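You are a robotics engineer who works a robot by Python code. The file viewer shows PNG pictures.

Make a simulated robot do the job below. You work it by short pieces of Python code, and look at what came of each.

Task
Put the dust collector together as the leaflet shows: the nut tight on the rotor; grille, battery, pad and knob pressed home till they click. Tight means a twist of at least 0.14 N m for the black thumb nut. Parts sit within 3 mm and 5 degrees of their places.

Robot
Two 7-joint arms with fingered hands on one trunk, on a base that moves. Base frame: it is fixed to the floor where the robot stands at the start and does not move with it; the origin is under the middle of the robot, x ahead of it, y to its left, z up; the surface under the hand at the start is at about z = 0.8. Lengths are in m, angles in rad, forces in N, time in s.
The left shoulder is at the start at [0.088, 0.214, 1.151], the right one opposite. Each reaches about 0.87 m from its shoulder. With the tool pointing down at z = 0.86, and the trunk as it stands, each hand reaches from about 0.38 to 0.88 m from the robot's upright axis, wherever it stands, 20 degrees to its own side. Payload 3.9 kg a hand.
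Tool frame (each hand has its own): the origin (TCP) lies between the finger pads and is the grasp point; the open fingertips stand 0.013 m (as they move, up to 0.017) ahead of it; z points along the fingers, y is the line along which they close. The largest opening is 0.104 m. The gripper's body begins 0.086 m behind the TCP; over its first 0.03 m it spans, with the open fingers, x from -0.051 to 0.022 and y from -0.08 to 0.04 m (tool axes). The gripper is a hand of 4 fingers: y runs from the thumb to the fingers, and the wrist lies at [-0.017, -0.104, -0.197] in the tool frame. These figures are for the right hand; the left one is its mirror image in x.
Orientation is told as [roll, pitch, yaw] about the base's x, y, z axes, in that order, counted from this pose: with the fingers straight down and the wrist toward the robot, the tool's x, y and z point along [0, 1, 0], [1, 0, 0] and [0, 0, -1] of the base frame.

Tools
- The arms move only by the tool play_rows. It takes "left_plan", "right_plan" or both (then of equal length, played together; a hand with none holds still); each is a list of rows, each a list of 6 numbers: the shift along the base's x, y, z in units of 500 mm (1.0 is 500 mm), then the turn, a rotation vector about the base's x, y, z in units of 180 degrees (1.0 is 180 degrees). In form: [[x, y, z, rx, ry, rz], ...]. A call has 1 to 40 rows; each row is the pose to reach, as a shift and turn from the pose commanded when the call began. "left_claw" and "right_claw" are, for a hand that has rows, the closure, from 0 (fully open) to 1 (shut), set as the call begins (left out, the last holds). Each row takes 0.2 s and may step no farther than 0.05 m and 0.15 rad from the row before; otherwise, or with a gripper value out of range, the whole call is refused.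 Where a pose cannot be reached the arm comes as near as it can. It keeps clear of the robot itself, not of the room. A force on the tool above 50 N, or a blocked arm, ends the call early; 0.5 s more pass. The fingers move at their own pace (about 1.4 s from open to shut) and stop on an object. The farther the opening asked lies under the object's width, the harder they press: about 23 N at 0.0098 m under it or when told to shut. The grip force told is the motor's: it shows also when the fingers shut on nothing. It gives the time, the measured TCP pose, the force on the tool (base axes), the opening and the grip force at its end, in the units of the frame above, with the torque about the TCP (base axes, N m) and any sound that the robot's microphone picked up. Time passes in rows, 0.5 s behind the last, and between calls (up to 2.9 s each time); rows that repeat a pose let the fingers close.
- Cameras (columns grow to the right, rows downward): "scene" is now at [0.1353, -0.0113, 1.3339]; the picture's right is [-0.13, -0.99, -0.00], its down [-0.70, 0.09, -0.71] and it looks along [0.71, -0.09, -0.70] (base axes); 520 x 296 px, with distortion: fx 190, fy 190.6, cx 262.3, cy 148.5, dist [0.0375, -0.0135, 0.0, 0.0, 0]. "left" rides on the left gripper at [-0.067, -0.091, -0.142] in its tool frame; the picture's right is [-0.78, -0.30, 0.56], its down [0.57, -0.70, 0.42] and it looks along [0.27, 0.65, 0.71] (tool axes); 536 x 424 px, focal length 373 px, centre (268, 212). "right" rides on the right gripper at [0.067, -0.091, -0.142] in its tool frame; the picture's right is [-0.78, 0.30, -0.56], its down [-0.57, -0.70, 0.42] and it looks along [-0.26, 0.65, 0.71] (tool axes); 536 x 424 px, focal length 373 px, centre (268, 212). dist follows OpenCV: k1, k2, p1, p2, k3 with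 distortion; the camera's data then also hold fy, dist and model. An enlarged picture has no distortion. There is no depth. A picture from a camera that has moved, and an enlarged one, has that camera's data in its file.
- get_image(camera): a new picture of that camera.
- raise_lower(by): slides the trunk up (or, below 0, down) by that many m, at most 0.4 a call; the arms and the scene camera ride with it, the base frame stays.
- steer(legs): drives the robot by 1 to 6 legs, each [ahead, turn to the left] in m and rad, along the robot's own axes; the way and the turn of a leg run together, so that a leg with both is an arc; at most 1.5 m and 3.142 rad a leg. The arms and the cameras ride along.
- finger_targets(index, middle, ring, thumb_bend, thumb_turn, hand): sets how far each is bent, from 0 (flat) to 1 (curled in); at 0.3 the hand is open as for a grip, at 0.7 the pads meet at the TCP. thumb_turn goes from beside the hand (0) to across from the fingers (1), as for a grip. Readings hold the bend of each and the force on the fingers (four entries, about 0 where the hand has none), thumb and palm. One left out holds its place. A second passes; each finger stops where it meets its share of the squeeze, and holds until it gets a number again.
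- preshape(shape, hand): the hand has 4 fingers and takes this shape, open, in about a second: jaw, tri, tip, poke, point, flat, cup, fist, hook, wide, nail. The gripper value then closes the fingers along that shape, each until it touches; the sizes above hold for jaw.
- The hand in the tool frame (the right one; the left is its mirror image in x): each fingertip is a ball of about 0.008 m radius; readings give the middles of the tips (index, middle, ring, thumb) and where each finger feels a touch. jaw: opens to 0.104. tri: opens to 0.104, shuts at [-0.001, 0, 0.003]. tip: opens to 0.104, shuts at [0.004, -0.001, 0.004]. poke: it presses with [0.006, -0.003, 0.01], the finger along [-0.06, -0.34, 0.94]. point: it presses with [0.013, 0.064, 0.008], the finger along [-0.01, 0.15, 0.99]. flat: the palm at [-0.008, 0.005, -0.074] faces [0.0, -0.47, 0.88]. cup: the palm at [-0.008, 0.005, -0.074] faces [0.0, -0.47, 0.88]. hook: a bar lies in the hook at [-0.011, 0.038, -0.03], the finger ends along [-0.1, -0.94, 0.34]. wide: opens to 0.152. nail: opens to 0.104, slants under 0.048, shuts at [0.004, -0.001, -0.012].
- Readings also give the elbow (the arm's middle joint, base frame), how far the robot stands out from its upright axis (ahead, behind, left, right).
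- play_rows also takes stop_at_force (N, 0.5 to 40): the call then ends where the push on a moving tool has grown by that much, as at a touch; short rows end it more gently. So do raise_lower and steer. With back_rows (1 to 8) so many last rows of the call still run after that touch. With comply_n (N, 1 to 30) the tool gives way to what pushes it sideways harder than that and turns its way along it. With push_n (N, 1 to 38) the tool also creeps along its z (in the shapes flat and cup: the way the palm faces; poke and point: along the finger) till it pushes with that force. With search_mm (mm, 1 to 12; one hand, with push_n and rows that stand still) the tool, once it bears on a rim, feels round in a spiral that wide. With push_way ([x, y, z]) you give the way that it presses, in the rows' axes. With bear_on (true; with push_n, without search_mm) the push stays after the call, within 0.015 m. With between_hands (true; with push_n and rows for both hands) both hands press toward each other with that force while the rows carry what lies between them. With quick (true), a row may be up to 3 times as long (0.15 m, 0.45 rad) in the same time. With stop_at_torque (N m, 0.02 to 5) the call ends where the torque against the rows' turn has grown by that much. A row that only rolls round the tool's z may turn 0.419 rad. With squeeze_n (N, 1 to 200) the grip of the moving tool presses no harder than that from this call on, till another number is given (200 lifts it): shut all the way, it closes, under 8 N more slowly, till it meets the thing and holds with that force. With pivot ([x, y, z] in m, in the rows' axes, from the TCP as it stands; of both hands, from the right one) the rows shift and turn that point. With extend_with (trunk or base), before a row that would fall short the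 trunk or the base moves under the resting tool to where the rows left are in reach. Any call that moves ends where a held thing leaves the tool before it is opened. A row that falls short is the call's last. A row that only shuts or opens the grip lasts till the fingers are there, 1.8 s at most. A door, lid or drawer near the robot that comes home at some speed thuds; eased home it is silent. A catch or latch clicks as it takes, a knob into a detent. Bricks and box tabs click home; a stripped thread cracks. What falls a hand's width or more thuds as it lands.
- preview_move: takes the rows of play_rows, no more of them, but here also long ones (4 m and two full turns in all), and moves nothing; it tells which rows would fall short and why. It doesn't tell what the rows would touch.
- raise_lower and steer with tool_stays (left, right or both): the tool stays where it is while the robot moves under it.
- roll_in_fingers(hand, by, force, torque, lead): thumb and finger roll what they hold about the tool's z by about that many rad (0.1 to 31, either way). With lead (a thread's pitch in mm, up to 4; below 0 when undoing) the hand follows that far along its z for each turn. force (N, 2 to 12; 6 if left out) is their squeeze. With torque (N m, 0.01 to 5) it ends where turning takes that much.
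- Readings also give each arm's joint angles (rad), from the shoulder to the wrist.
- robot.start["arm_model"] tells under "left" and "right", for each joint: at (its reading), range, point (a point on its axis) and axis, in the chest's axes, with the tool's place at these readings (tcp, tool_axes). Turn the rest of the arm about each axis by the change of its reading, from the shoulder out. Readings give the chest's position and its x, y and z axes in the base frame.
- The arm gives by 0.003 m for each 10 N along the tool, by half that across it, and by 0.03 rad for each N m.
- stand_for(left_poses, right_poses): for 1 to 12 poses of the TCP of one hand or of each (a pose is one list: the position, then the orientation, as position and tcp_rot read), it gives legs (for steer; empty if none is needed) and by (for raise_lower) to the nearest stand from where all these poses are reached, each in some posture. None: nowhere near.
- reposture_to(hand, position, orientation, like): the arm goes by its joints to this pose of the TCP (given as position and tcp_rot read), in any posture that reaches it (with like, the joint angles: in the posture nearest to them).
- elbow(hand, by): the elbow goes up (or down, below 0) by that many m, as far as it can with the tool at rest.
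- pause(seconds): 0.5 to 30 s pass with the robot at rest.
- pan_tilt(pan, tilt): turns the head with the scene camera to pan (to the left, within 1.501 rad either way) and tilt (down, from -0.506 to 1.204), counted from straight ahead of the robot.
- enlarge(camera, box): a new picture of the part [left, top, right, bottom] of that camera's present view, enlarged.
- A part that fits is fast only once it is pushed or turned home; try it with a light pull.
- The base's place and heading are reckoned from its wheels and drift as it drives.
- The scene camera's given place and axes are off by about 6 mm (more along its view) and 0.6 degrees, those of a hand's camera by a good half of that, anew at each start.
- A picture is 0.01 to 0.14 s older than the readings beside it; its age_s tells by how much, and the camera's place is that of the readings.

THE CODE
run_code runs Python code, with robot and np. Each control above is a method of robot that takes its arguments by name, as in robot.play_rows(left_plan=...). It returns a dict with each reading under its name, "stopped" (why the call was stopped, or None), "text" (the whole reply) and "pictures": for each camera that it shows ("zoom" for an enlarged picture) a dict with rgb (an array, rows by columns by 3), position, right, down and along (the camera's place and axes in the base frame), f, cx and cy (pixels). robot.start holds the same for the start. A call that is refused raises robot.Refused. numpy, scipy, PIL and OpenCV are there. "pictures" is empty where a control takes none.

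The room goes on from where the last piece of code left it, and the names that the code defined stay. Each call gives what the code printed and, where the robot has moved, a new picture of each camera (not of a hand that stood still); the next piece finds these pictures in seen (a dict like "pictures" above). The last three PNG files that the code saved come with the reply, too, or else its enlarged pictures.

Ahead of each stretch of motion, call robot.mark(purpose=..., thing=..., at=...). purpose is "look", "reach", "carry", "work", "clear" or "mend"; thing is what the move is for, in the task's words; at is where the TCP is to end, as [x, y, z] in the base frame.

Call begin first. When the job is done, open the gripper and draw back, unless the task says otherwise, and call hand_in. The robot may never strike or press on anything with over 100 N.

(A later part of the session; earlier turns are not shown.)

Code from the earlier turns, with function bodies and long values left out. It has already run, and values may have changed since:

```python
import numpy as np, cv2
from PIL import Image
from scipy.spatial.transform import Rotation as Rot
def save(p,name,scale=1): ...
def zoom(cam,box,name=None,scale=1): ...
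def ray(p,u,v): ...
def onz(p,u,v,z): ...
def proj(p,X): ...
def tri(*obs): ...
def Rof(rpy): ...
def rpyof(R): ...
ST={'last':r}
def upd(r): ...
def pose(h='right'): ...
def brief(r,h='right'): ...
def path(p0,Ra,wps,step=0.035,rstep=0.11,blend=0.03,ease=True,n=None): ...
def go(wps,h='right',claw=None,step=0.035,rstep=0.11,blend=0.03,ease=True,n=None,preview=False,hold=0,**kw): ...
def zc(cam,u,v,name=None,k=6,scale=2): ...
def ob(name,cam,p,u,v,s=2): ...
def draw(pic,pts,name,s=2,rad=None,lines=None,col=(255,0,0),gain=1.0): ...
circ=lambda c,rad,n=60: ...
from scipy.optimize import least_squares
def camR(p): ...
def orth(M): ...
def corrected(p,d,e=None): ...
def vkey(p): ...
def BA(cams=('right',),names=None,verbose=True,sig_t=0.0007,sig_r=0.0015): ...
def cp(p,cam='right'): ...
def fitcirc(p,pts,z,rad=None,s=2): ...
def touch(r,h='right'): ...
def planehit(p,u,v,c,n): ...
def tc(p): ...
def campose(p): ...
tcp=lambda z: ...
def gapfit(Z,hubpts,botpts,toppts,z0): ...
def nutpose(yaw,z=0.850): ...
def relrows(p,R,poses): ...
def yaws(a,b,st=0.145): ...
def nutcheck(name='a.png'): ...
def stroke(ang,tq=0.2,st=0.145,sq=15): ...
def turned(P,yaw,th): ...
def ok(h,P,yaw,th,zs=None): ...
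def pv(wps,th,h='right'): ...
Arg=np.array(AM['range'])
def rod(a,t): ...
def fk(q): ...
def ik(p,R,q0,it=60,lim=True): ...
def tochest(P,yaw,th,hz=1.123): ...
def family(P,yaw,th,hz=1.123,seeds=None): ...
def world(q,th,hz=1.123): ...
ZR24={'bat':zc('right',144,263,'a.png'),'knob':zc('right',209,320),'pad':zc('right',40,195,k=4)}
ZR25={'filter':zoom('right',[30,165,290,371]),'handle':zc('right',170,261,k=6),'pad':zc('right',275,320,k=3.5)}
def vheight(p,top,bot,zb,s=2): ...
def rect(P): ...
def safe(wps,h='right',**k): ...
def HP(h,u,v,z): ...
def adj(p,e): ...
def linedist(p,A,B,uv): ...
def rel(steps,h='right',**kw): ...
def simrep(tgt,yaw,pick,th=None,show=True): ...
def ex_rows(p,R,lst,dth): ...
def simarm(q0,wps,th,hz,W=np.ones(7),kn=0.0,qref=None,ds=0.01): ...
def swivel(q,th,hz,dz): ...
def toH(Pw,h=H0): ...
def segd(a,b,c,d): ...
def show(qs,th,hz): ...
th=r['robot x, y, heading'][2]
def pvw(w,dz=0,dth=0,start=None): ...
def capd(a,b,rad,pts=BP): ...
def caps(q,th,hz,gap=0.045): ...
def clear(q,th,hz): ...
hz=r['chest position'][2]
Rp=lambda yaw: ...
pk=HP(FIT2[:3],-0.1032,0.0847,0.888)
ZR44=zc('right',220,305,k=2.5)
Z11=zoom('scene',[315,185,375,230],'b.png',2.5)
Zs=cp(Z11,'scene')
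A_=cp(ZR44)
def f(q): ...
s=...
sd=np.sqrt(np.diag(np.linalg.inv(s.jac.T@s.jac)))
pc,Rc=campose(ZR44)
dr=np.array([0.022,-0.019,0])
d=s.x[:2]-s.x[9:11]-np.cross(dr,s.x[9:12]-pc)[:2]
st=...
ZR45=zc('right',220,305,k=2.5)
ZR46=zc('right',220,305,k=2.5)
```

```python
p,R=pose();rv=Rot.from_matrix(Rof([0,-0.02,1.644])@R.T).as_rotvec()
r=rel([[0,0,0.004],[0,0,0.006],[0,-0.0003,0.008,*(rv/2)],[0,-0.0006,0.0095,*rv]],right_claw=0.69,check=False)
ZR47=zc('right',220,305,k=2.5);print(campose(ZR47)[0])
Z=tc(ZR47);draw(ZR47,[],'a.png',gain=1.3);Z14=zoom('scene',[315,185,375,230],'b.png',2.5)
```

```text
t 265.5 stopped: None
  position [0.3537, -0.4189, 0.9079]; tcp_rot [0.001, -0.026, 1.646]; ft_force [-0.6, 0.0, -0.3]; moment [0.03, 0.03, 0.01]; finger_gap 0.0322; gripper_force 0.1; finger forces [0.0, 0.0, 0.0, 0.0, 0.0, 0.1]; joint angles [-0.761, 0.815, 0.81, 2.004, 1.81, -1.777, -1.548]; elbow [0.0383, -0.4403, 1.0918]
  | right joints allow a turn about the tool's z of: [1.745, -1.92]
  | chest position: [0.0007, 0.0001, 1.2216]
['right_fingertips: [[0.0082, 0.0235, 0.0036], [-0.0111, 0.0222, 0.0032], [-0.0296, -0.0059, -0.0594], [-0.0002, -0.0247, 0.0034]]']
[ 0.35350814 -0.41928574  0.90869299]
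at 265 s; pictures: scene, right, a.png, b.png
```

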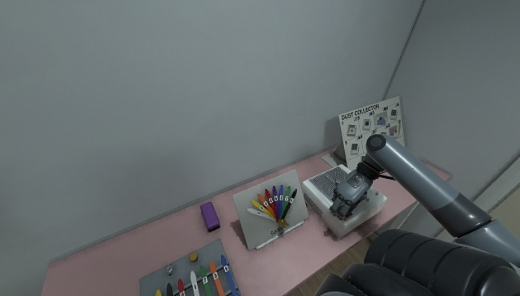

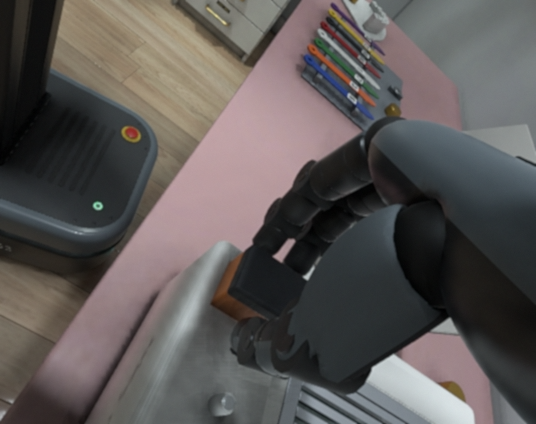

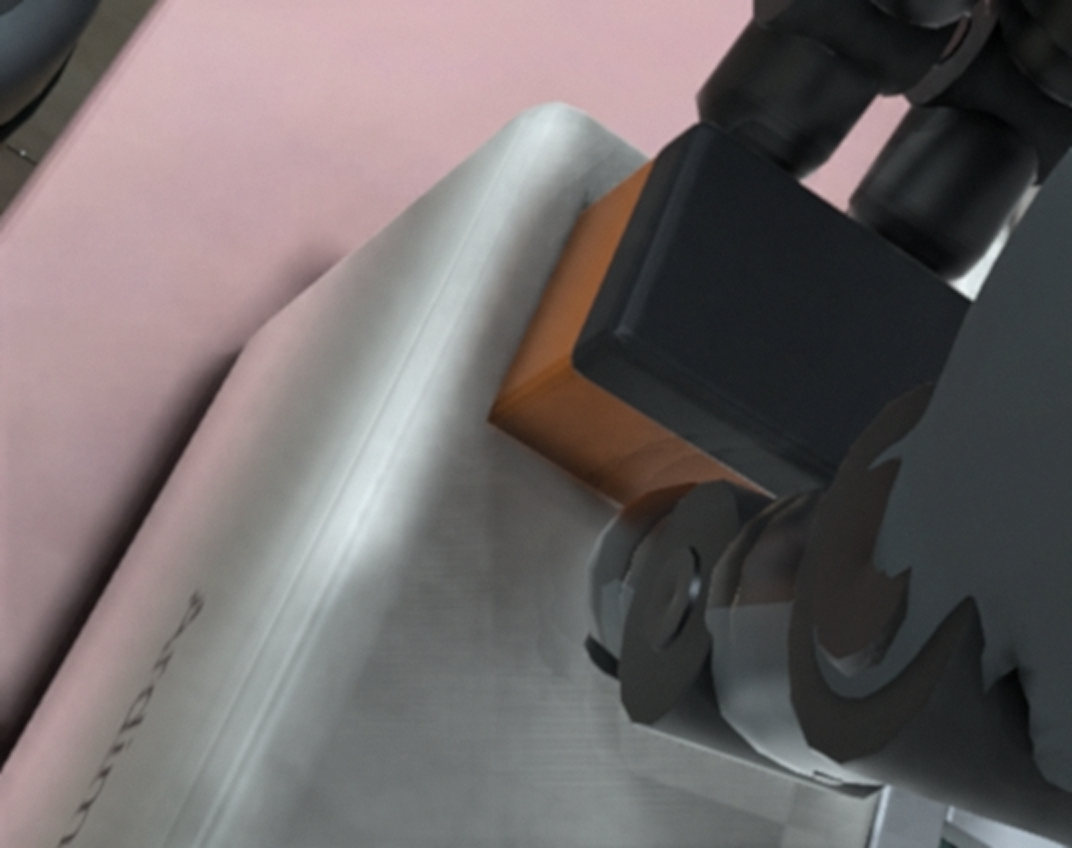

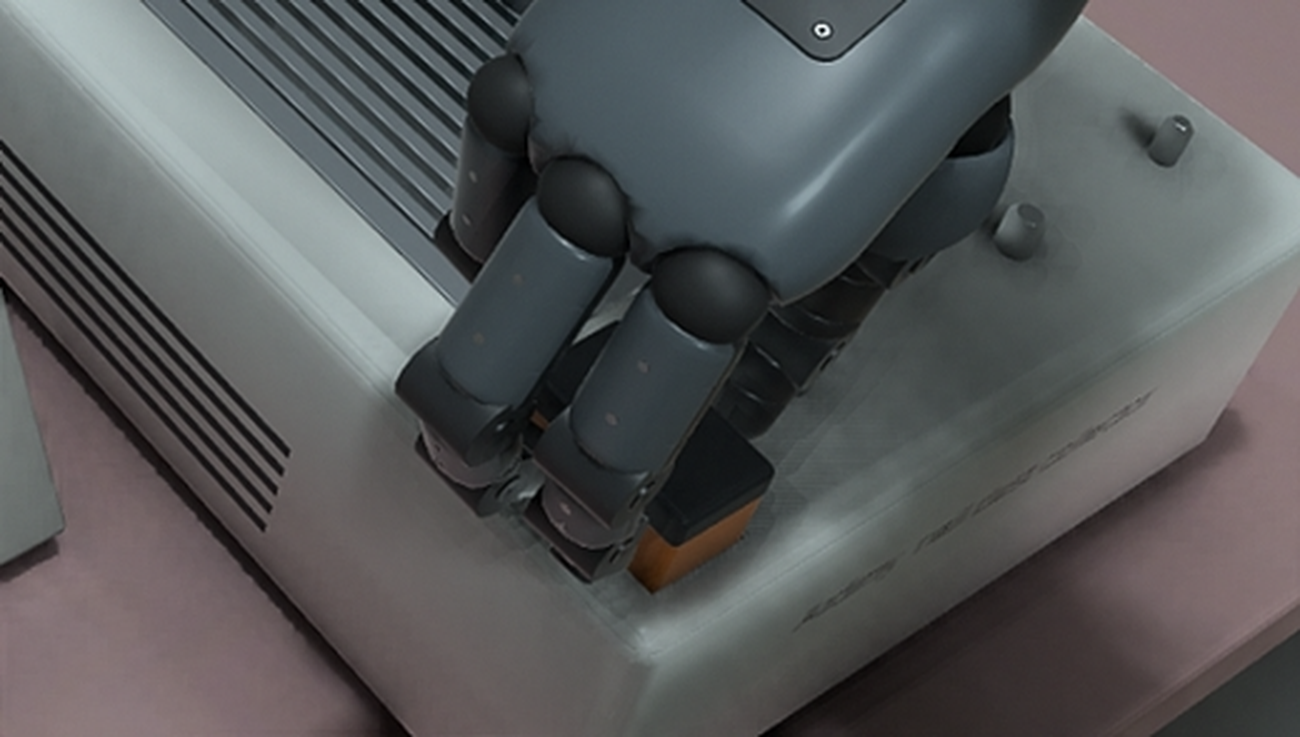

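```python
print(pose())
print(ST['last']['text'])
p=robot.get_image(camera='right')['pictures']['right']
save(p,'r.png',2)
zoom('scene',[315,185,375,230],'z.png',2)
```

```text
(array([ 0.3537, -0.4189,  0.9079]), array([[-0.99717108, -0.07510741, -0.00295041],
       [-0.07515869,  0.99683651,  0.02584845],
       [ 0.00099966,  0.02599707, -0.99966152]]))
time_s: 265.5
left_position: [0.3308, 0.3855, 1.2495]
left_tcp_rot: [0.002, -0.001, 0.601]
left_ft_force: [0.2, -0.7, -0.1]
left_moment: [0.01, 0.0, 0.0]
left_finger_gap: 0.1036
left_gripper_force: 0.0
left_shape: jaw
left_bend: [0.3, 0.3, 0.3, 0.3, 0.98]
left_finger forces: [0.0, 0.1, 0.0, 0.1, 0.0, 0.0]
left_fingertips: [[-0.0123, 0.059, 0.0031], [0.0112, 0.0598, 0.0041], [0.0348, 0.0607, -0.0001], [0.0001, -0.0593, 0.0011]]
left_joint angles: [1.742, 1.923, -1.107, 2.129, -1.484, 1.545, -2.218]
left_elbow: [-0.0516, 0.4961, 1.3437]
right_position: [0.3537, -0.4189, 0.9079]
right_tcp_rot: [0.001, -0.026, 1.646]
right_ft_force: [-0.6, 0.0, -0.3]
right_moment: [0.03, 0.03, 0.01]
right_finger_gap: 0.0322
right_gripper_force: 0.1
right_shape: tri
right_bend: [0.59, 0.59, 0.99, 0.58, 1.0]
right_finger forces: [0.0, 0.0, 0.0, 0.0, 0.0, 0.1]
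right_fingertips: [[0.0082, 0.0235, 0.0036], [-0.0111, 0.0222, 0.0032], [-0.0296, -0.0059, -0.0594], [-0.0002, -0.0247, 0.0034]]
right_joint angles: [-0.761, 0.815, 0.81, 2.004, 1.81, -1.777, -1.548]
right_elbow: [0.0383, -0.4403, 1.0918]
right joints allow a turn about the tool's z of: [1.745, -1.92]
trunk travel left (down, up): [-0.674, 0.266]
robot x, y, heading: [0.0006, 0.0007, 0.304]
stands out: [0.504, 0.243, 0.565, 0.67]
chest position: [0.0007, 0.0001, 1.2216]
chest axes: [[0.9541, 0.2994, -0.0001], [-0.2994, 0.9541, 0.0], [0.0001, 0.0001, 1.0]]
head pan, tilt: [-0.749, 0.648]
at 265 s; pictures: r.png, z.png
```

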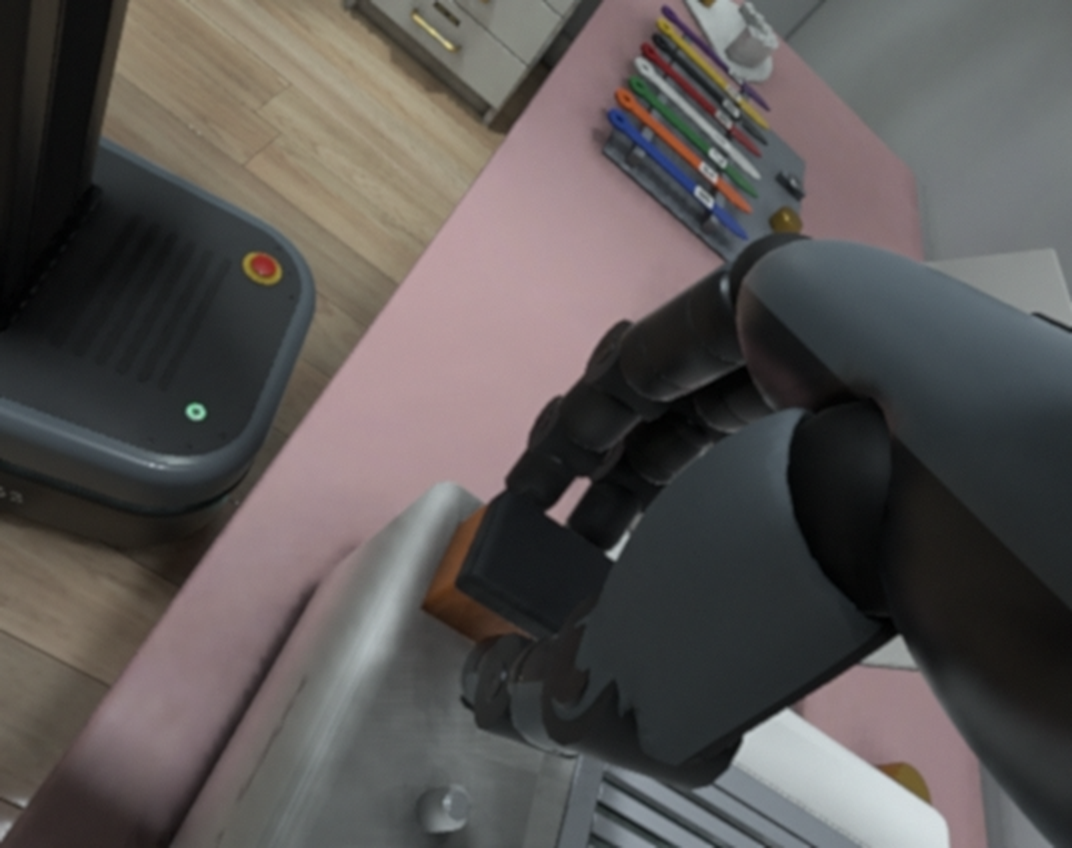

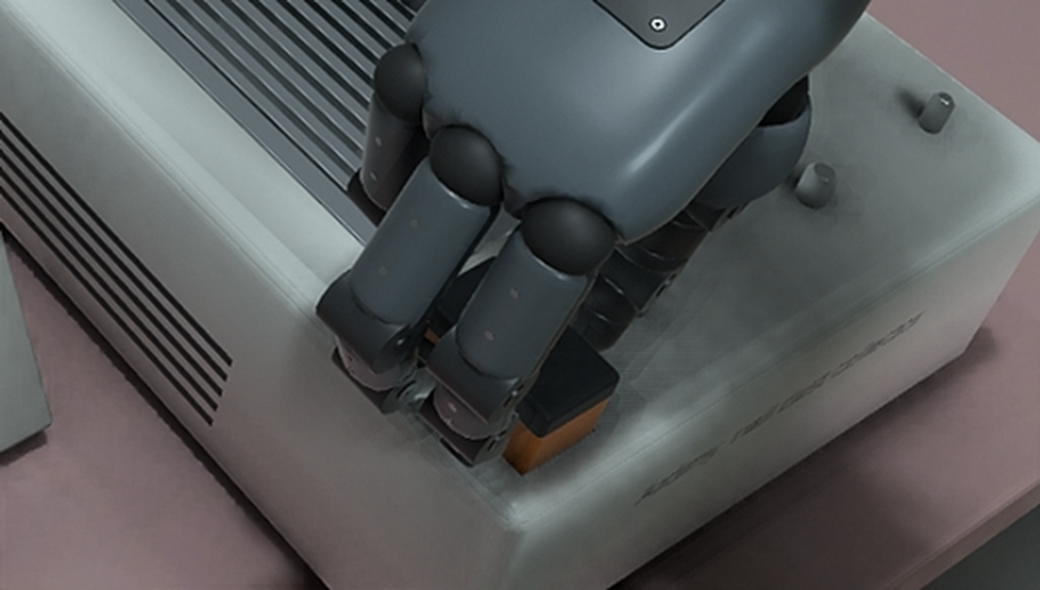

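```python
robot.mark(purpose='work',thing='battery',at=[0.3537,-0.419,0.902])
r=rel([[0,0,0]],right_claw=1.0,squeeze_n=20)
r=rel([[0,0,-0.002],[0,0,-0.004],[0,0,-0.006],[0,0,-0.008],[0,0,-0.010]],stop_at_force=20)
print(r['text'])
zoom('scene',[315,185,375,230],'z.png',2)
p=robot.get_image(camera='right')['pictures']['right']
save(p,'r.png',2)
```

```text
t 266.8 stopped: None
  position [0.3545, -0.4198, 0.9072]; tcp_rot [0.001, -0.026, 1.644]; ft_force [0.2, -2.3, 0.1]; moment [0.0, -0.02, 0.0]; finger_gap 0.0217; gripper_force 20.5; finger forces [8.5, 8.3, 0.0, 0.0, 18.8, 0.0]; joint angles [-0.761, 0.813, 0.81, 2.004, 1.808, -1.777, -1.548]; elbow [0.0383, -0.4403, 1.0918]
  | right joints allow a turn about the tool's z of: [1.745, -1.92]
  | chest position: [0.0007, -0.0003, 1.2216]
['right_mean force: [0.05, -0.54, 0.3]', 'right_fingertips: [[0.0083, 0.017, 0.0034], [-0.0105, 0.0171, 0.0029], [-0.0301, -0.0072, -0.0589], [0.0, -0.02, 0.0031]]', 'right_touch: [[0.0076, 0.0124, 0.0034], [-0.0103, 0.0121, 0.003], -, [-0.0001, -0.0147, 0.0039]]']
t 268.0 stopped: None
  position [0.3542, -0.42, 0.9029]; tcp_rot [0.0, -0.021, 1.648]; ft_force [0.4, -2.5, 11.4]; moment [-0.04, 0.0, 0.02]; finger_gap 0.0217; gripper_force 20.1; finger forces [10.2, 8.5, 0.0, 0.0, 21.6, 0.0]; joint angles [-0.756, 0.813, 0.796, 1.995, 1.796, -1.77, -1.559]; elbow [0.0383, -0.4391, 1.0893]
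  | right joints allow a turn about the tool's z of: [1.745, -1.92]
  | chest position: [-0.0008, 0.0005, 1.2216]
  | heard: snap
['right_fingertips: [[0.0083, 0.017, 0.0034], [-0.0105, 0.0171, 0.0029], [-0.0302, -0.0056, -0.0639], [0.0001, -0.0193, 0.0019]]', 'right_touch: [[0.0082, 0.0131, 0.0032], [-0.0114, 0.0115, 0.0033], -, [0.0006, -0.0129, 0.0038]]']
time_s: 268.0
left_position: [0.3292, 0.386, 1.2519]
left_tcp_rot: [0.002, -0.001, 0.601]
left_ft_force: [0.7, 0.8, -0.9]
left_moment: [-0.02, 0.0, -0.01]
left_finger_gap: 0.1036
left_gripper_force: 0.0
left_shape: jaw
left_bend: [0.3, 0.3, 0.3, 0.3, 0.98]
left_finger forces: [0.0, 0.0, 0.0, 0.0, 0.1, 0.0]
left_fingertips: [[-0.0123, 0.059, 0.0031], [0.0112, 0.0598, 0.0041], [0.0348, 0.0607, -0.0001], [0.0001, -0.0593, 0.0011]]
left_joint angles: [1.74, 1.923, -1.107, 2.129, -1.484, 1.545, -2.217]
left_elbow: [-0.0525, 0.4967, 1.3437]
right_position: [0.3542, -0.42, 0.9029]
right_tcp_rot: [0.0, -0.021, 1.648]
right_ft_force: [0.4, -2.5, 11.4]
right_moment: [-0.04, 0.0, 0.02]
right_finger_gap: 0.0217
right_gripper_force: 20.1
right_shape: tri
right_bend: [0.64, 0.63, 1.0, 0.61, 1.0]
right_finger forces: [10.2, 8.5, 0.0, 0.0, 21.6, 0.0]
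right_fingertips: [[0.0083, 0.017, 0.0034], [-0.0105, 0.0171, 0.0029], [-0.0302, -0.0056, -0.0639], [0.0001, -0.0193, 0.0019]]
right_touch: [[0.0082, 0.0131, 0.0032], [-0.0114, 0.0115, 0.0033], -, [0.0006, -0.0129, 0.0038]]
right_joint angles: [-0.756, 0.813, 0.796, 1.995, 1.796, -1.77, -1.559]
right_elbow: [0.0383, -0.4391, 1.0893]
right joints allow a turn about the tool's z of: [1.745, -1.92]
trunk travel left (down, up): [-0.674, 0.266]
robot x, y, heading: [0.0006, 0.0007, 0.304]
stands out: [0.503, 0.243, 0.566, 0.67]
chest position: [-0.0008, 0.0005, 1.2216]
chest axes: [[0.9541, 0.2995, 0.0005], [-0.2995, 0.9541, -0.0008], [-0.0007, 0.0006, 1.0]]
head pan, tilt: [-0.749, 0.648]
heard: snap
at 268 s; pictures: scene, right, z.png, r.png
```

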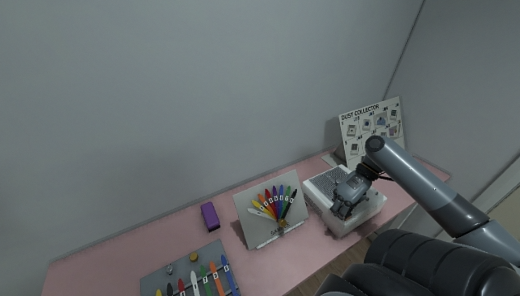

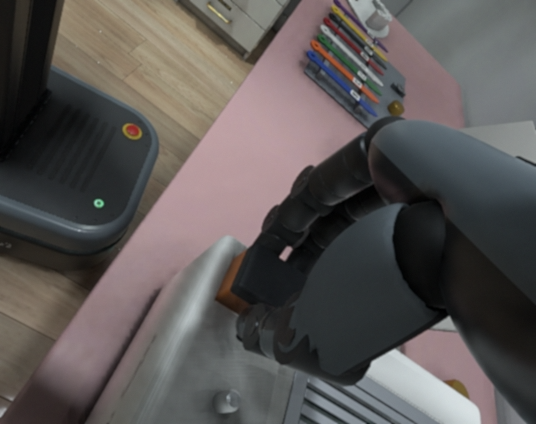

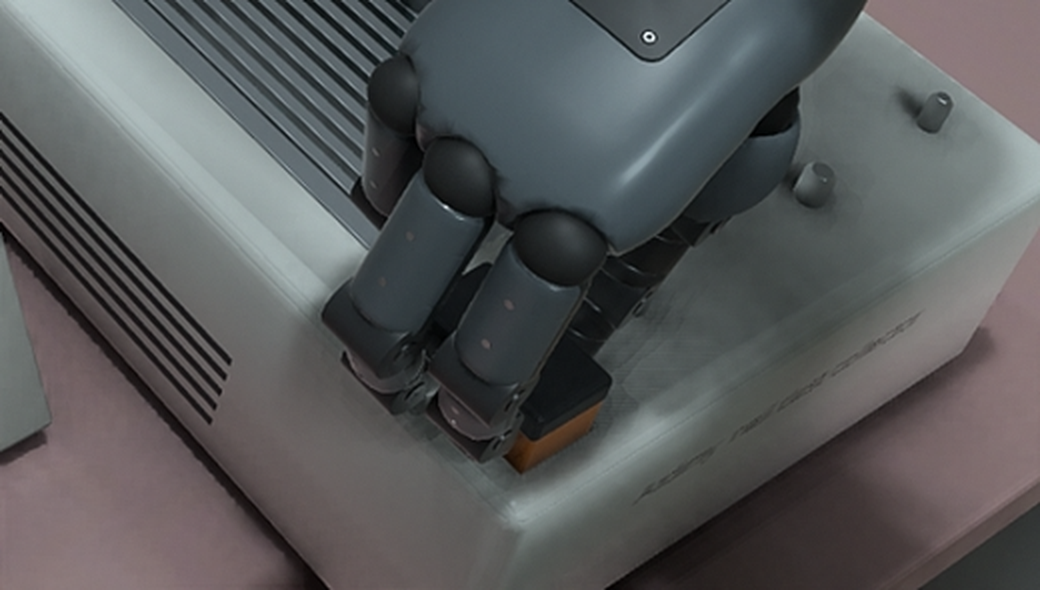

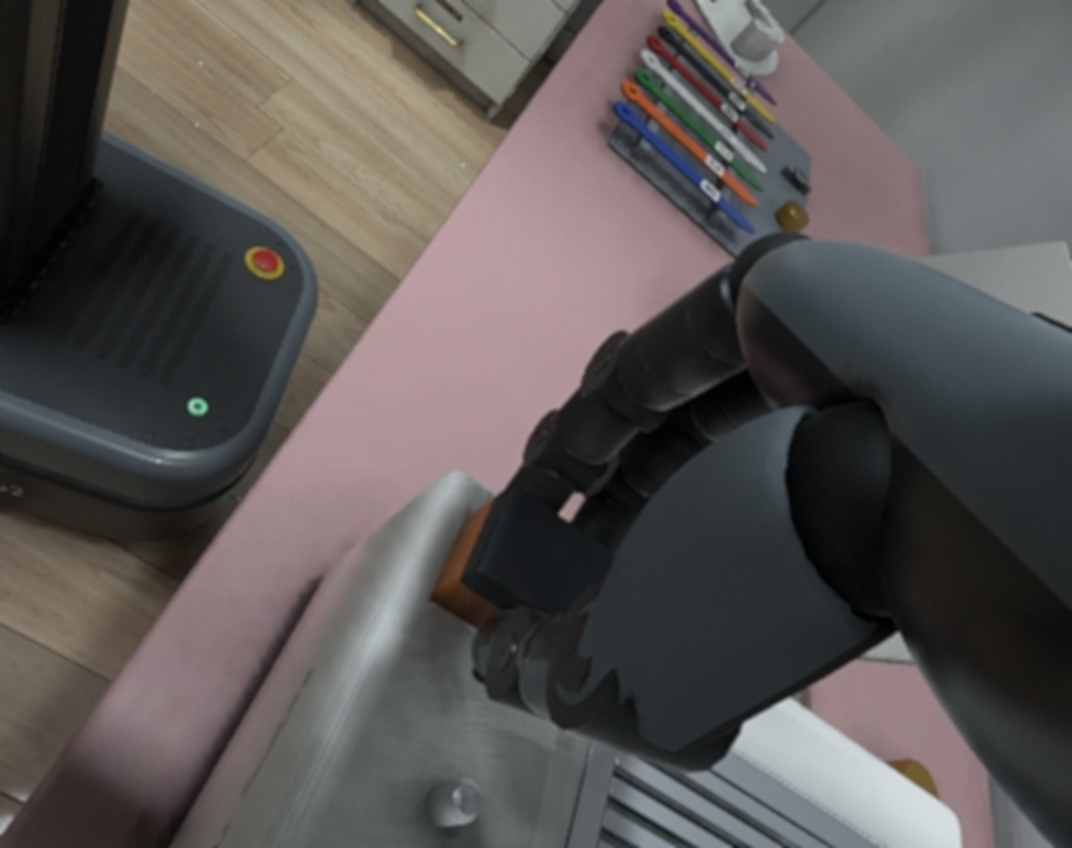

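```python
robot.mark(purpose='work',thing='battery',at=[0.354,-0.42,0.904])
r=rel([[0,0,0.003],[0,0,0.0055],[0,0,0.0055],[0,0,0.0055]])
```

```text
t 268.8 stopped: None
  position [0.3556, -0.4191, 0.9038]; tcp_rot [0.001, -0.023, 1.648]; ft_force [1.2, -2.0, 3.8]; moment [-0.03, 0.0, 0.01]; finger_gap 0.0214; gripper_force 20.2; finger forces [9.6, 8.2, 0.0, 0.1, 19.9, 0.1]; joint angles [-0.757, 0.812, 0.801, 2.0, 1.801, -1.772, -1.555]; elbow [0.0383, -0.4391, 1.0893]
  | right joints allow a turn about the tool's z of: [1.745, -1.92]
  | chest position: [0.0006, 0.0004, 1.2216]
['right_mean force: [0.22, -1.87, 3.06]', 'right_fingertips: [[0.0083, 0.017, 0.0034], [-0.0105, 0.0171, 0.0029], [-0.0302, -0.0056, -0.0639], [0.0001, -0.0193, 0.0019]]', 'right_touch: [[0.0085, 0.0115, 0.0034], [-0.0107, 0.0124, 0.002], -, [-0.0006, -0.0138, 0.0035]]']
at 269 s; pictures: scene
```

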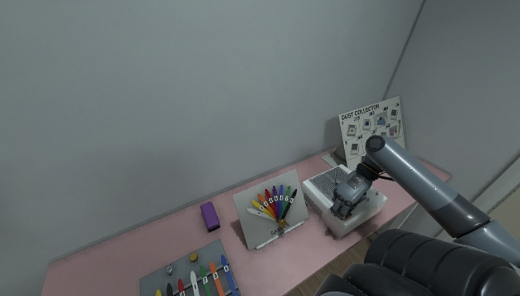

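```python
r=rel([[0,0,0.003],[0,0,0.003],[0,0,0.003],[0,0,0.003]])
```

```text
t 270.3 stopped: None
  position [0.3541, -0.4186, 0.9053]; tcp_rot [0.004, -0.026, 1.644]; ft_force [0.2, -0.4, -0.8]; moment [-0.01, -0.01, 0.01]; finger_gap 0.021; gripper_force 20.3; finger forces [8.9, 7.8, 0.1, 0.0, 17.6, 0.1]; joint angles [-0.759, 0.812, 0.805, 2.004, 1.803, -1.773, -1.55]; elbow [0.0383, -0.4391, 1.0893]
  | right joints allow a turn about the tool's z of: [1.745, -1.92]
  | chest position: [0.0014, -0.0009, 1.221]
['right_mean force: [0.03, -0.34, -0.33]', 'right_fingertips: [[0.0083, 0.017, 0.0034], [-0.0114, 0.0181, 0.0041], [-0.0302, -0.0056, -0.0639], [0.0002, -0.0193, 0.0035]]', 'right_touch: [[0.0081, 0.0115, 0.0031], [-0.0113, 0.0123, 0.0032], -, [0.0001, -0.0141, 0.0026]]']
at 270 s; pictures: scene
```

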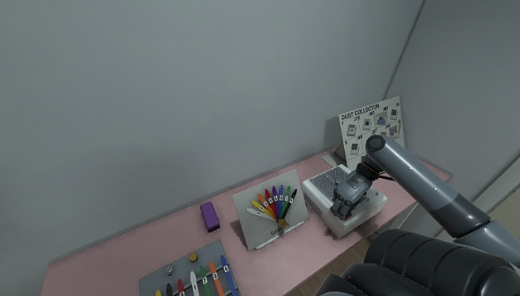

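```python
r=rel([[0,0,0.002],[0,0,0.002],[0,0,0.002],[0,0,0.002]])
zoom('scene',[315,185,375,230],'z.png',2)
```

```text
t 271.2 stopped: None
  position [0.3543, -0.4198, 0.9067]; tcp_rot [0.004, -0.028, 1.643]; ft_force [0.8, 0.4, -4.3]; moment [0.07, 0.01, 0.01]; finger_gap 0.0201; gripper_force 20.2; finger forces [8.5, 8.0, 0.0, 0.1, 15.8, 0.0]; joint angles [-0.757, 0.813, 0.806, 2.002, 1.806, -1.777, -1.548]; elbow [0.0383, -0.4391, 1.0893]
  | right joints allow a turn about the tool's z of: [1.745, -1.92]
  | chest position: [0.0016, -0.0006, 1.2211]
['right_mean force: [-0.4, 0.33, -4.72]', 'right_fingertips: [[0.0078, 0.0176, 0.0038], [-0.0114, 0.0181, 0.0041], [-0.0302, -0.0056, -0.0639], [0.0002, -0.0193, 0.0035]]', 'right_touch: [[0.0072, 0.0117, 0.0038], [-0.0112, 0.0118, 0.0043], -, [-0.0002, -0.014, 0.0028]]']
at 271 s; pictures: scene, z.png
```

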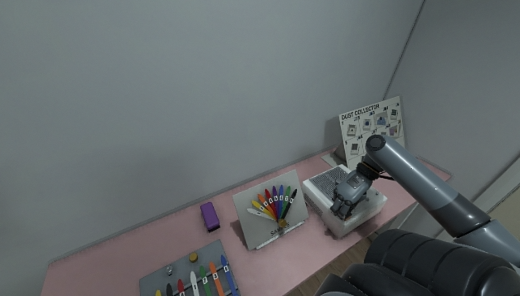

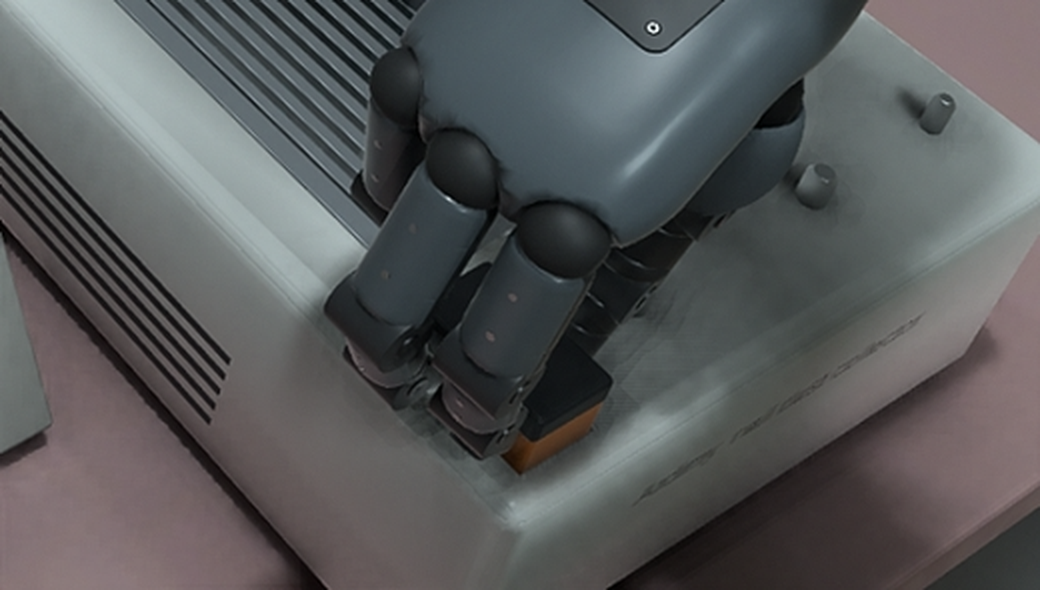

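```python
robot.mark(purpose='clear',thing='battery',at=[0.354,-0.42,0.95])
r=rel([[0,0,-0.001],[0,0,-0.001],[0,0,0.004],[0,0,0.02],[0,0,0.04]],right_claw=0.5)
ZB=zoom('scene',[315,185,375,230],'z.png',2)
PZ=zc('scene',210,216,'pad.png',6)
save(ZR24['pad'],'pad24.png',2)
print(PZ['position'],ZR24['pad']['position'],ZR25['pad']['position'])
```

```text
t 273.3 stopped: None
  position [0.3552, -0.419, 0.9487]; tcp_rot [0.003, -0.026, 1.644]; ft_force [0.8, 1.0, 0.0]; moment [-0.02, 0.02, 0.0]; finger_gap 0.0513; gripper_force 0.1; finger forces [0.1, 0.1, 0.0, 0.0, 0.0, 0.1]; joint angles [-0.822, 0.881, 0.904, 2.033, 1.922, -1.78, -1.496]; elbow [0.0362, -0.4507, 1.1194]
  | right joints allow a turn about the tool's z of: [1.396, -1.92]
  | chest position: [0.0001, 0.001, 1.2225]
['right_fingertips: [[0.0099, 0.0329, 0.0041], [-0.0108, 0.0324, 0.0043], [-0.0297, -0.0074, -0.054], [-0.0002, -0.0356, 0.0032]]']
[ 0.1301 -0.0245  1.4455] [ 0.4034 -0.1676  1.3104] [0.407  0.143  1.1526]
at 273 s; pictures: scene, right, z.png, pad.png, pad24.png
```

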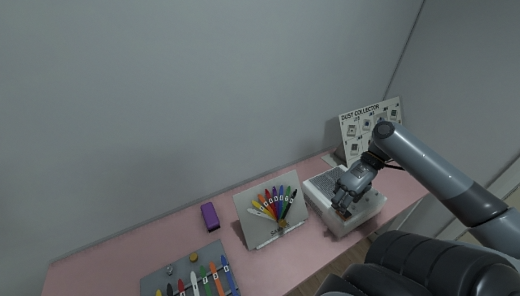

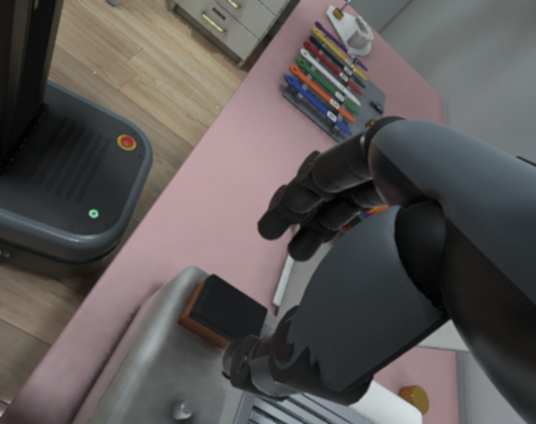

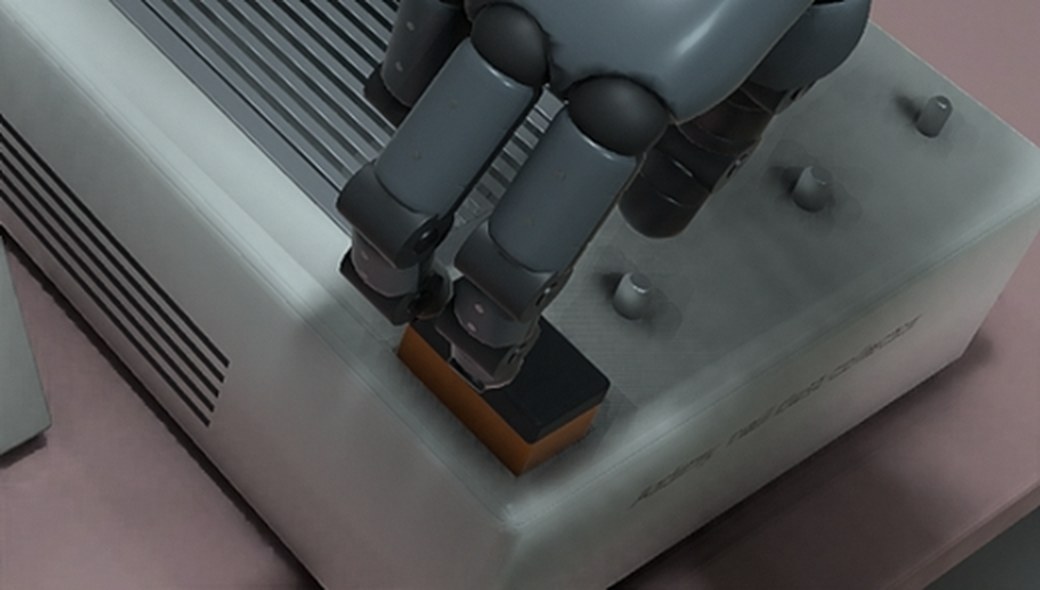

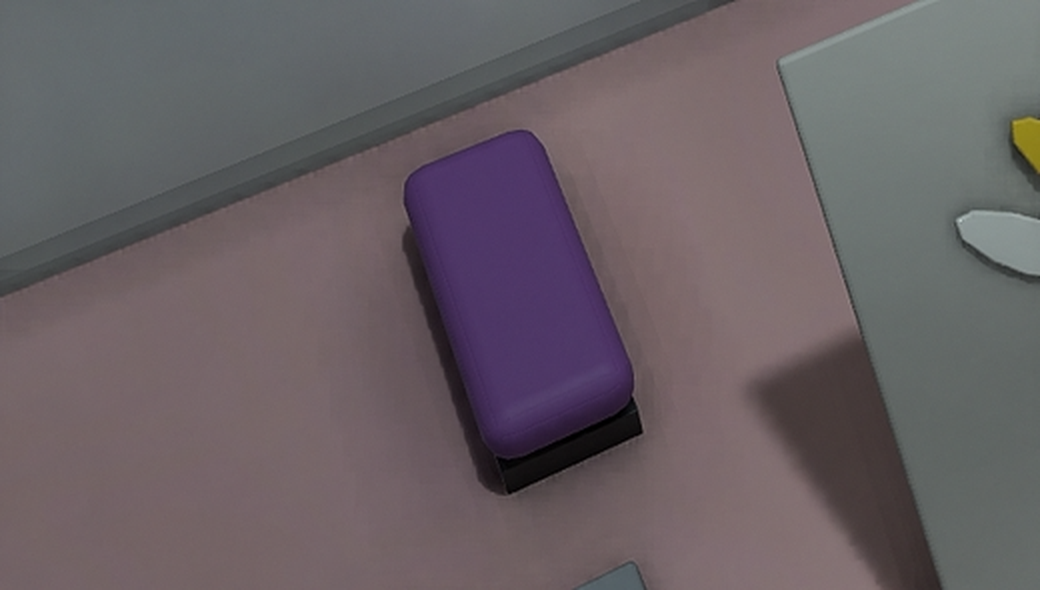

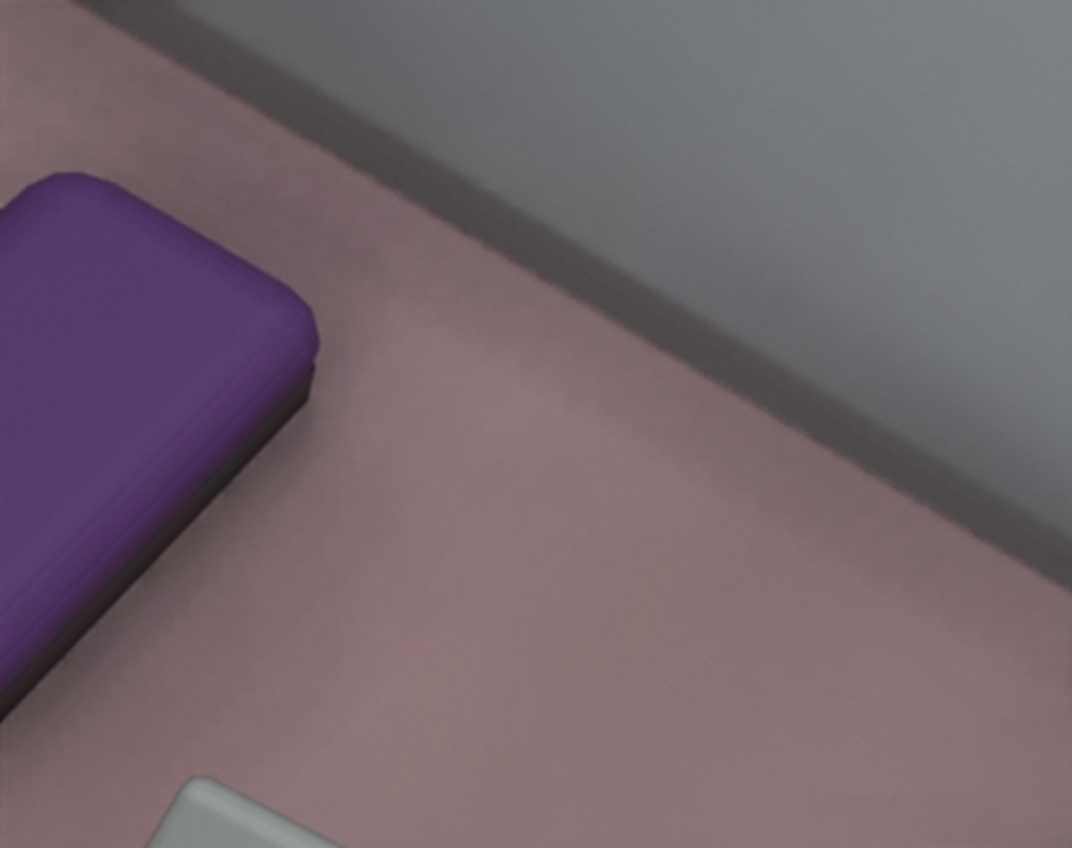

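```python
save(ZR25['pad'],'pad25.png',2)
print(ZR24.keys(),ZR25.keys())
```

```text
dict_keys(['bat', 'knob', 'pad']) dict_keys(['filter', 'handle', 'pad'])
at 273 s; pictures: pad25.png
```

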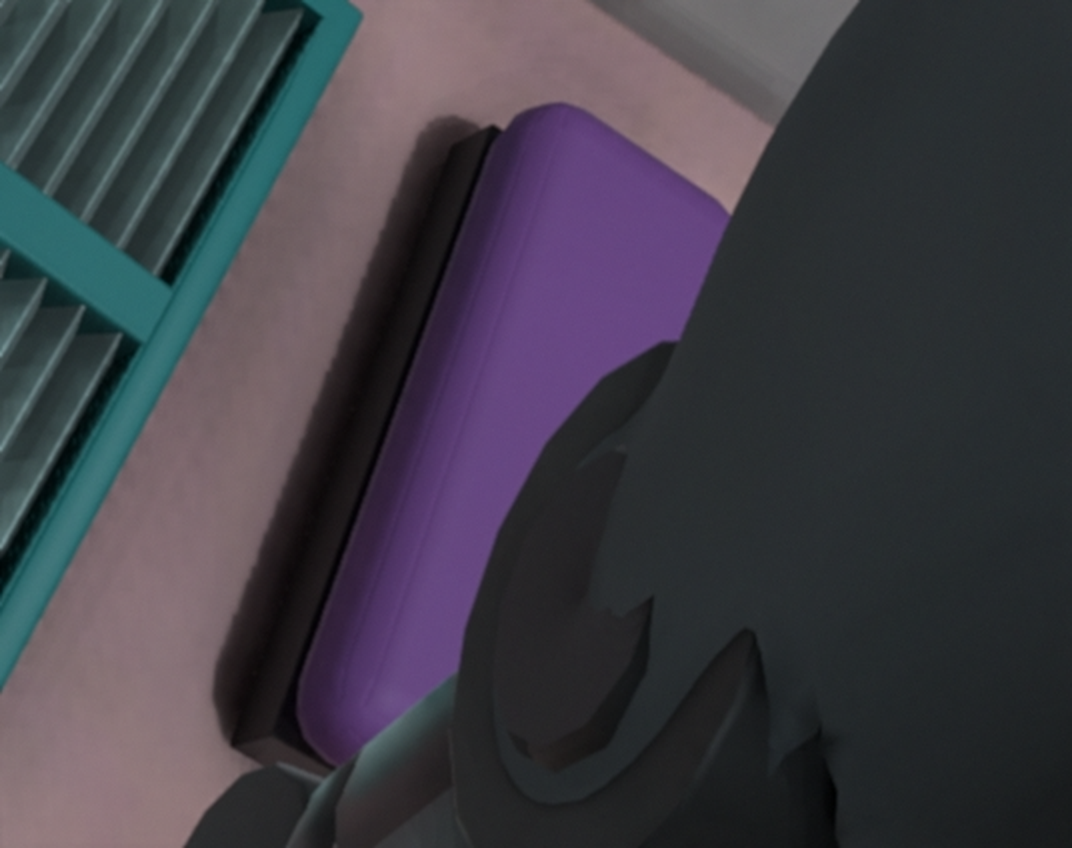

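```python
a=cp(ZR25['pad']);b=cp(ZR24['pad']);c=cp(PZ,'scene')
print('25: far-left bottom',onz(a,450/2,146/2,0.8),' near-left bottom',onz(a,232/2,743/2,0.8))
print('h base',vheight(a,(494,125),(450,146),0.8),vheight(a,(272,736),(232,743),0.8))
print('24: far-right bottom',onz(b,308/2,402/2,0.8),onz(b,0,722/2,0.8), vheight(b,(314,366),(308,402),0.8))
print('scene near-left',onz(c,507/2,494/2,0.8),'near-right',onz(c,643/2,432/2,0.8), vheight(c,(503,473),(507,494),0.8), vheight(c,(639,411),(643,432),0.8))
```

```text
25: far-left bottom [0.63725508 0.00052609 0.8       ]  near-left bottom [ 0.53508443 -0.0061636   0.8       ]
h base 0.812988958744566 0.8113735519702304
24: far-right bottom [ 0.63897165 -0.04231902  0.8       ] [ 0.57036775 -0.04620038  0.8       ] 0.8125435663114986
scene near-left [ 0.53483361 -0.00398044  0.8       ] near-right [ 0.53713356 -0.0459281   0.8       ] 0.8110358178895433 0.8113314182338087
at 273 s; pictures: none, as the robot has not moved
```

```python
def pmask(p):
    im=p['rgb'].astype(float);g=cv2.GaussianBlur(im,(0,0),0.8)
    m=((g[...,2]-g[...,1])/(g[...,2]+g[...,1]+1)>0.14)&(g[...,2]>g[...,0])&(g[...,2]>35)
    n,l,s,_=cv2.connectedComponentsWithStats(m.astype(np.uint8));k=1+np.argmax(s[1:,4]);return (l==k).astype(np.uint8)
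def cont(m): return max(cv2.findContours(m,cv2.RETR_EXTERNAL,cv2.CHAIN_APPROX_NONE)[0],key=len)[:,0,:].astype(float)
ca=cont(pmask(a));ca=ca[((ca[:,1]<100)&(ca[:,0]<355))|((ca[:,0]<200)&(ca[:,1]<372)&(ca[:,0]<165+ (372-ca[:,1])*0.3))]
cb=cont(pmask(b));cb=cb[cb[:,0]>3]
cc=cont(pmask(c))
def rbd(o,d,q):
    R=Rot.from_rotvec([0,0,q[2]]).as_matrix();c0=np.array([q[0],q[1],(q[5]+q[6])/2]);hs=np.array([q[3]/2,q[4]/2,(q[6]-q[5])/2])-q[7]
    t0=(c0-o)@d;ts=t0+np.linspace(-0.07,0.07,281);P=((o+ts[:,None]*d)-c0)@R;e=np.abs(P)-hs
    return (np.linalg.norm(np.maximum(e,0),axis=1)+np.minimum(e.max(1),0)).min()-q[7]
rays=[ray(a,u+.5,v+.5) for u,v in ca[::8]]+[ray(b,u+.5,v+.5) for u,v in cb[::8]]+[ray(c,u+.5,v+.5) for u,v in cc[::8]]
s=least_squares(lambda q:[rbd(o,d,q) for o,d in rays],[0.587,-0.023,0.06,0.102,0.043,0.812,0.835,0.007],loss='soft_l1',f_scale=0.0005,x_scale=0.01)
print(np.round(s.x,4),np.std(s.fun))
print(th,hz,ST['last']['right_joint angles'],ST['last']['chest position'] if 'chest position' in ST['last'] else ST['last'].keys())
print(Arg)
```

```text
[ 0.5867 -0.0232  0.0508  0.1113  0.0489  0.8134  0.8334  0.0132] 0.0009248794455695102
0.304 1.223 [-0.822, 0.881, 0.904, 2.033, 1.922, -1.78, -1.496] [0.0001, 0.001, 1.2225]
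[[-1.15192  2.96706]
 [-0.40143  2.56563]
 [-2.56563  2.56563]
 [ 0.03491  2.51327]
 [-2.86234  2.86234]
 [-2.00713  2.00713]
 [-3.00197  3.00197]]
at 273 s; pictures: none, as the robot has not moved
```

```python
ca2=ca[(ca[:,1]<365)]
print(len(ca),ca[::20])
rays=[ray(a,u+.5,v+.5) for u,v in ca2[::8]]+[ray(b,u+.5,v+.5) for u,v in cb[::8]]+[ray(c,u+.5,v+.5) for u,v in cc[::8]]
for rr in (0.007,0.009,0.010,0.011):
    F=lambda q:np.r_[q[:5],0.812,q[5],rr]
    s=least_squares(lambda q:[rbd(o,d,F(q)) for o,d in rays],[0.587,-0.023,0.06,0.102,0.043,0.835],loss='soft_l1',f_scale=0.0005,x_scale=0.01)
    print(rr,np.round(s.x,4),np.std(s.fun),s.cost)
Image.fromarray(np.hstack([pmask(a)*255,pmask(b)*255,np.pad(pmask(c)*255,((0,424-c['rgb'].shape[0]),(0,0)))])).save('m.png')
```

```text
310 [[279.  51.]
 [259.  58.]
 [244.  76.]
 [237.  96.]
 [194. 217.]
 [186. 237.]
 [179. 257.]
 [172. 277.]
 [165. 297.]
 [158. 317.]
 [151. 337.]
 [149. 357.]
 [349.  94.]
 [329.  80.]
 [309.  67.]
 [289.  54.]]
0.007 [ 0.5875 -0.0235  0.0501  0.1044  0.0446  0.833 ] 0.0010722828618730082 3.5102778328374764e-05
0.009 [ 0.5873 -0.0234  0.0503  0.106   0.0458  0.8336] 0.0009506376641148982 3.1114818839190816e-05
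0.01 [ 0.5873 -0.0233  0.0507  0.107   0.0464  0.8336] 0.0009153808098273156 2.9417287050401274e-05
0.011 [ 0.5872 -0.0233  0.0511  0.1078  0.047   0.834 ] 0.000903298212958901 2.8014561513067434e-05
at 273 s; pictures: m.png
```

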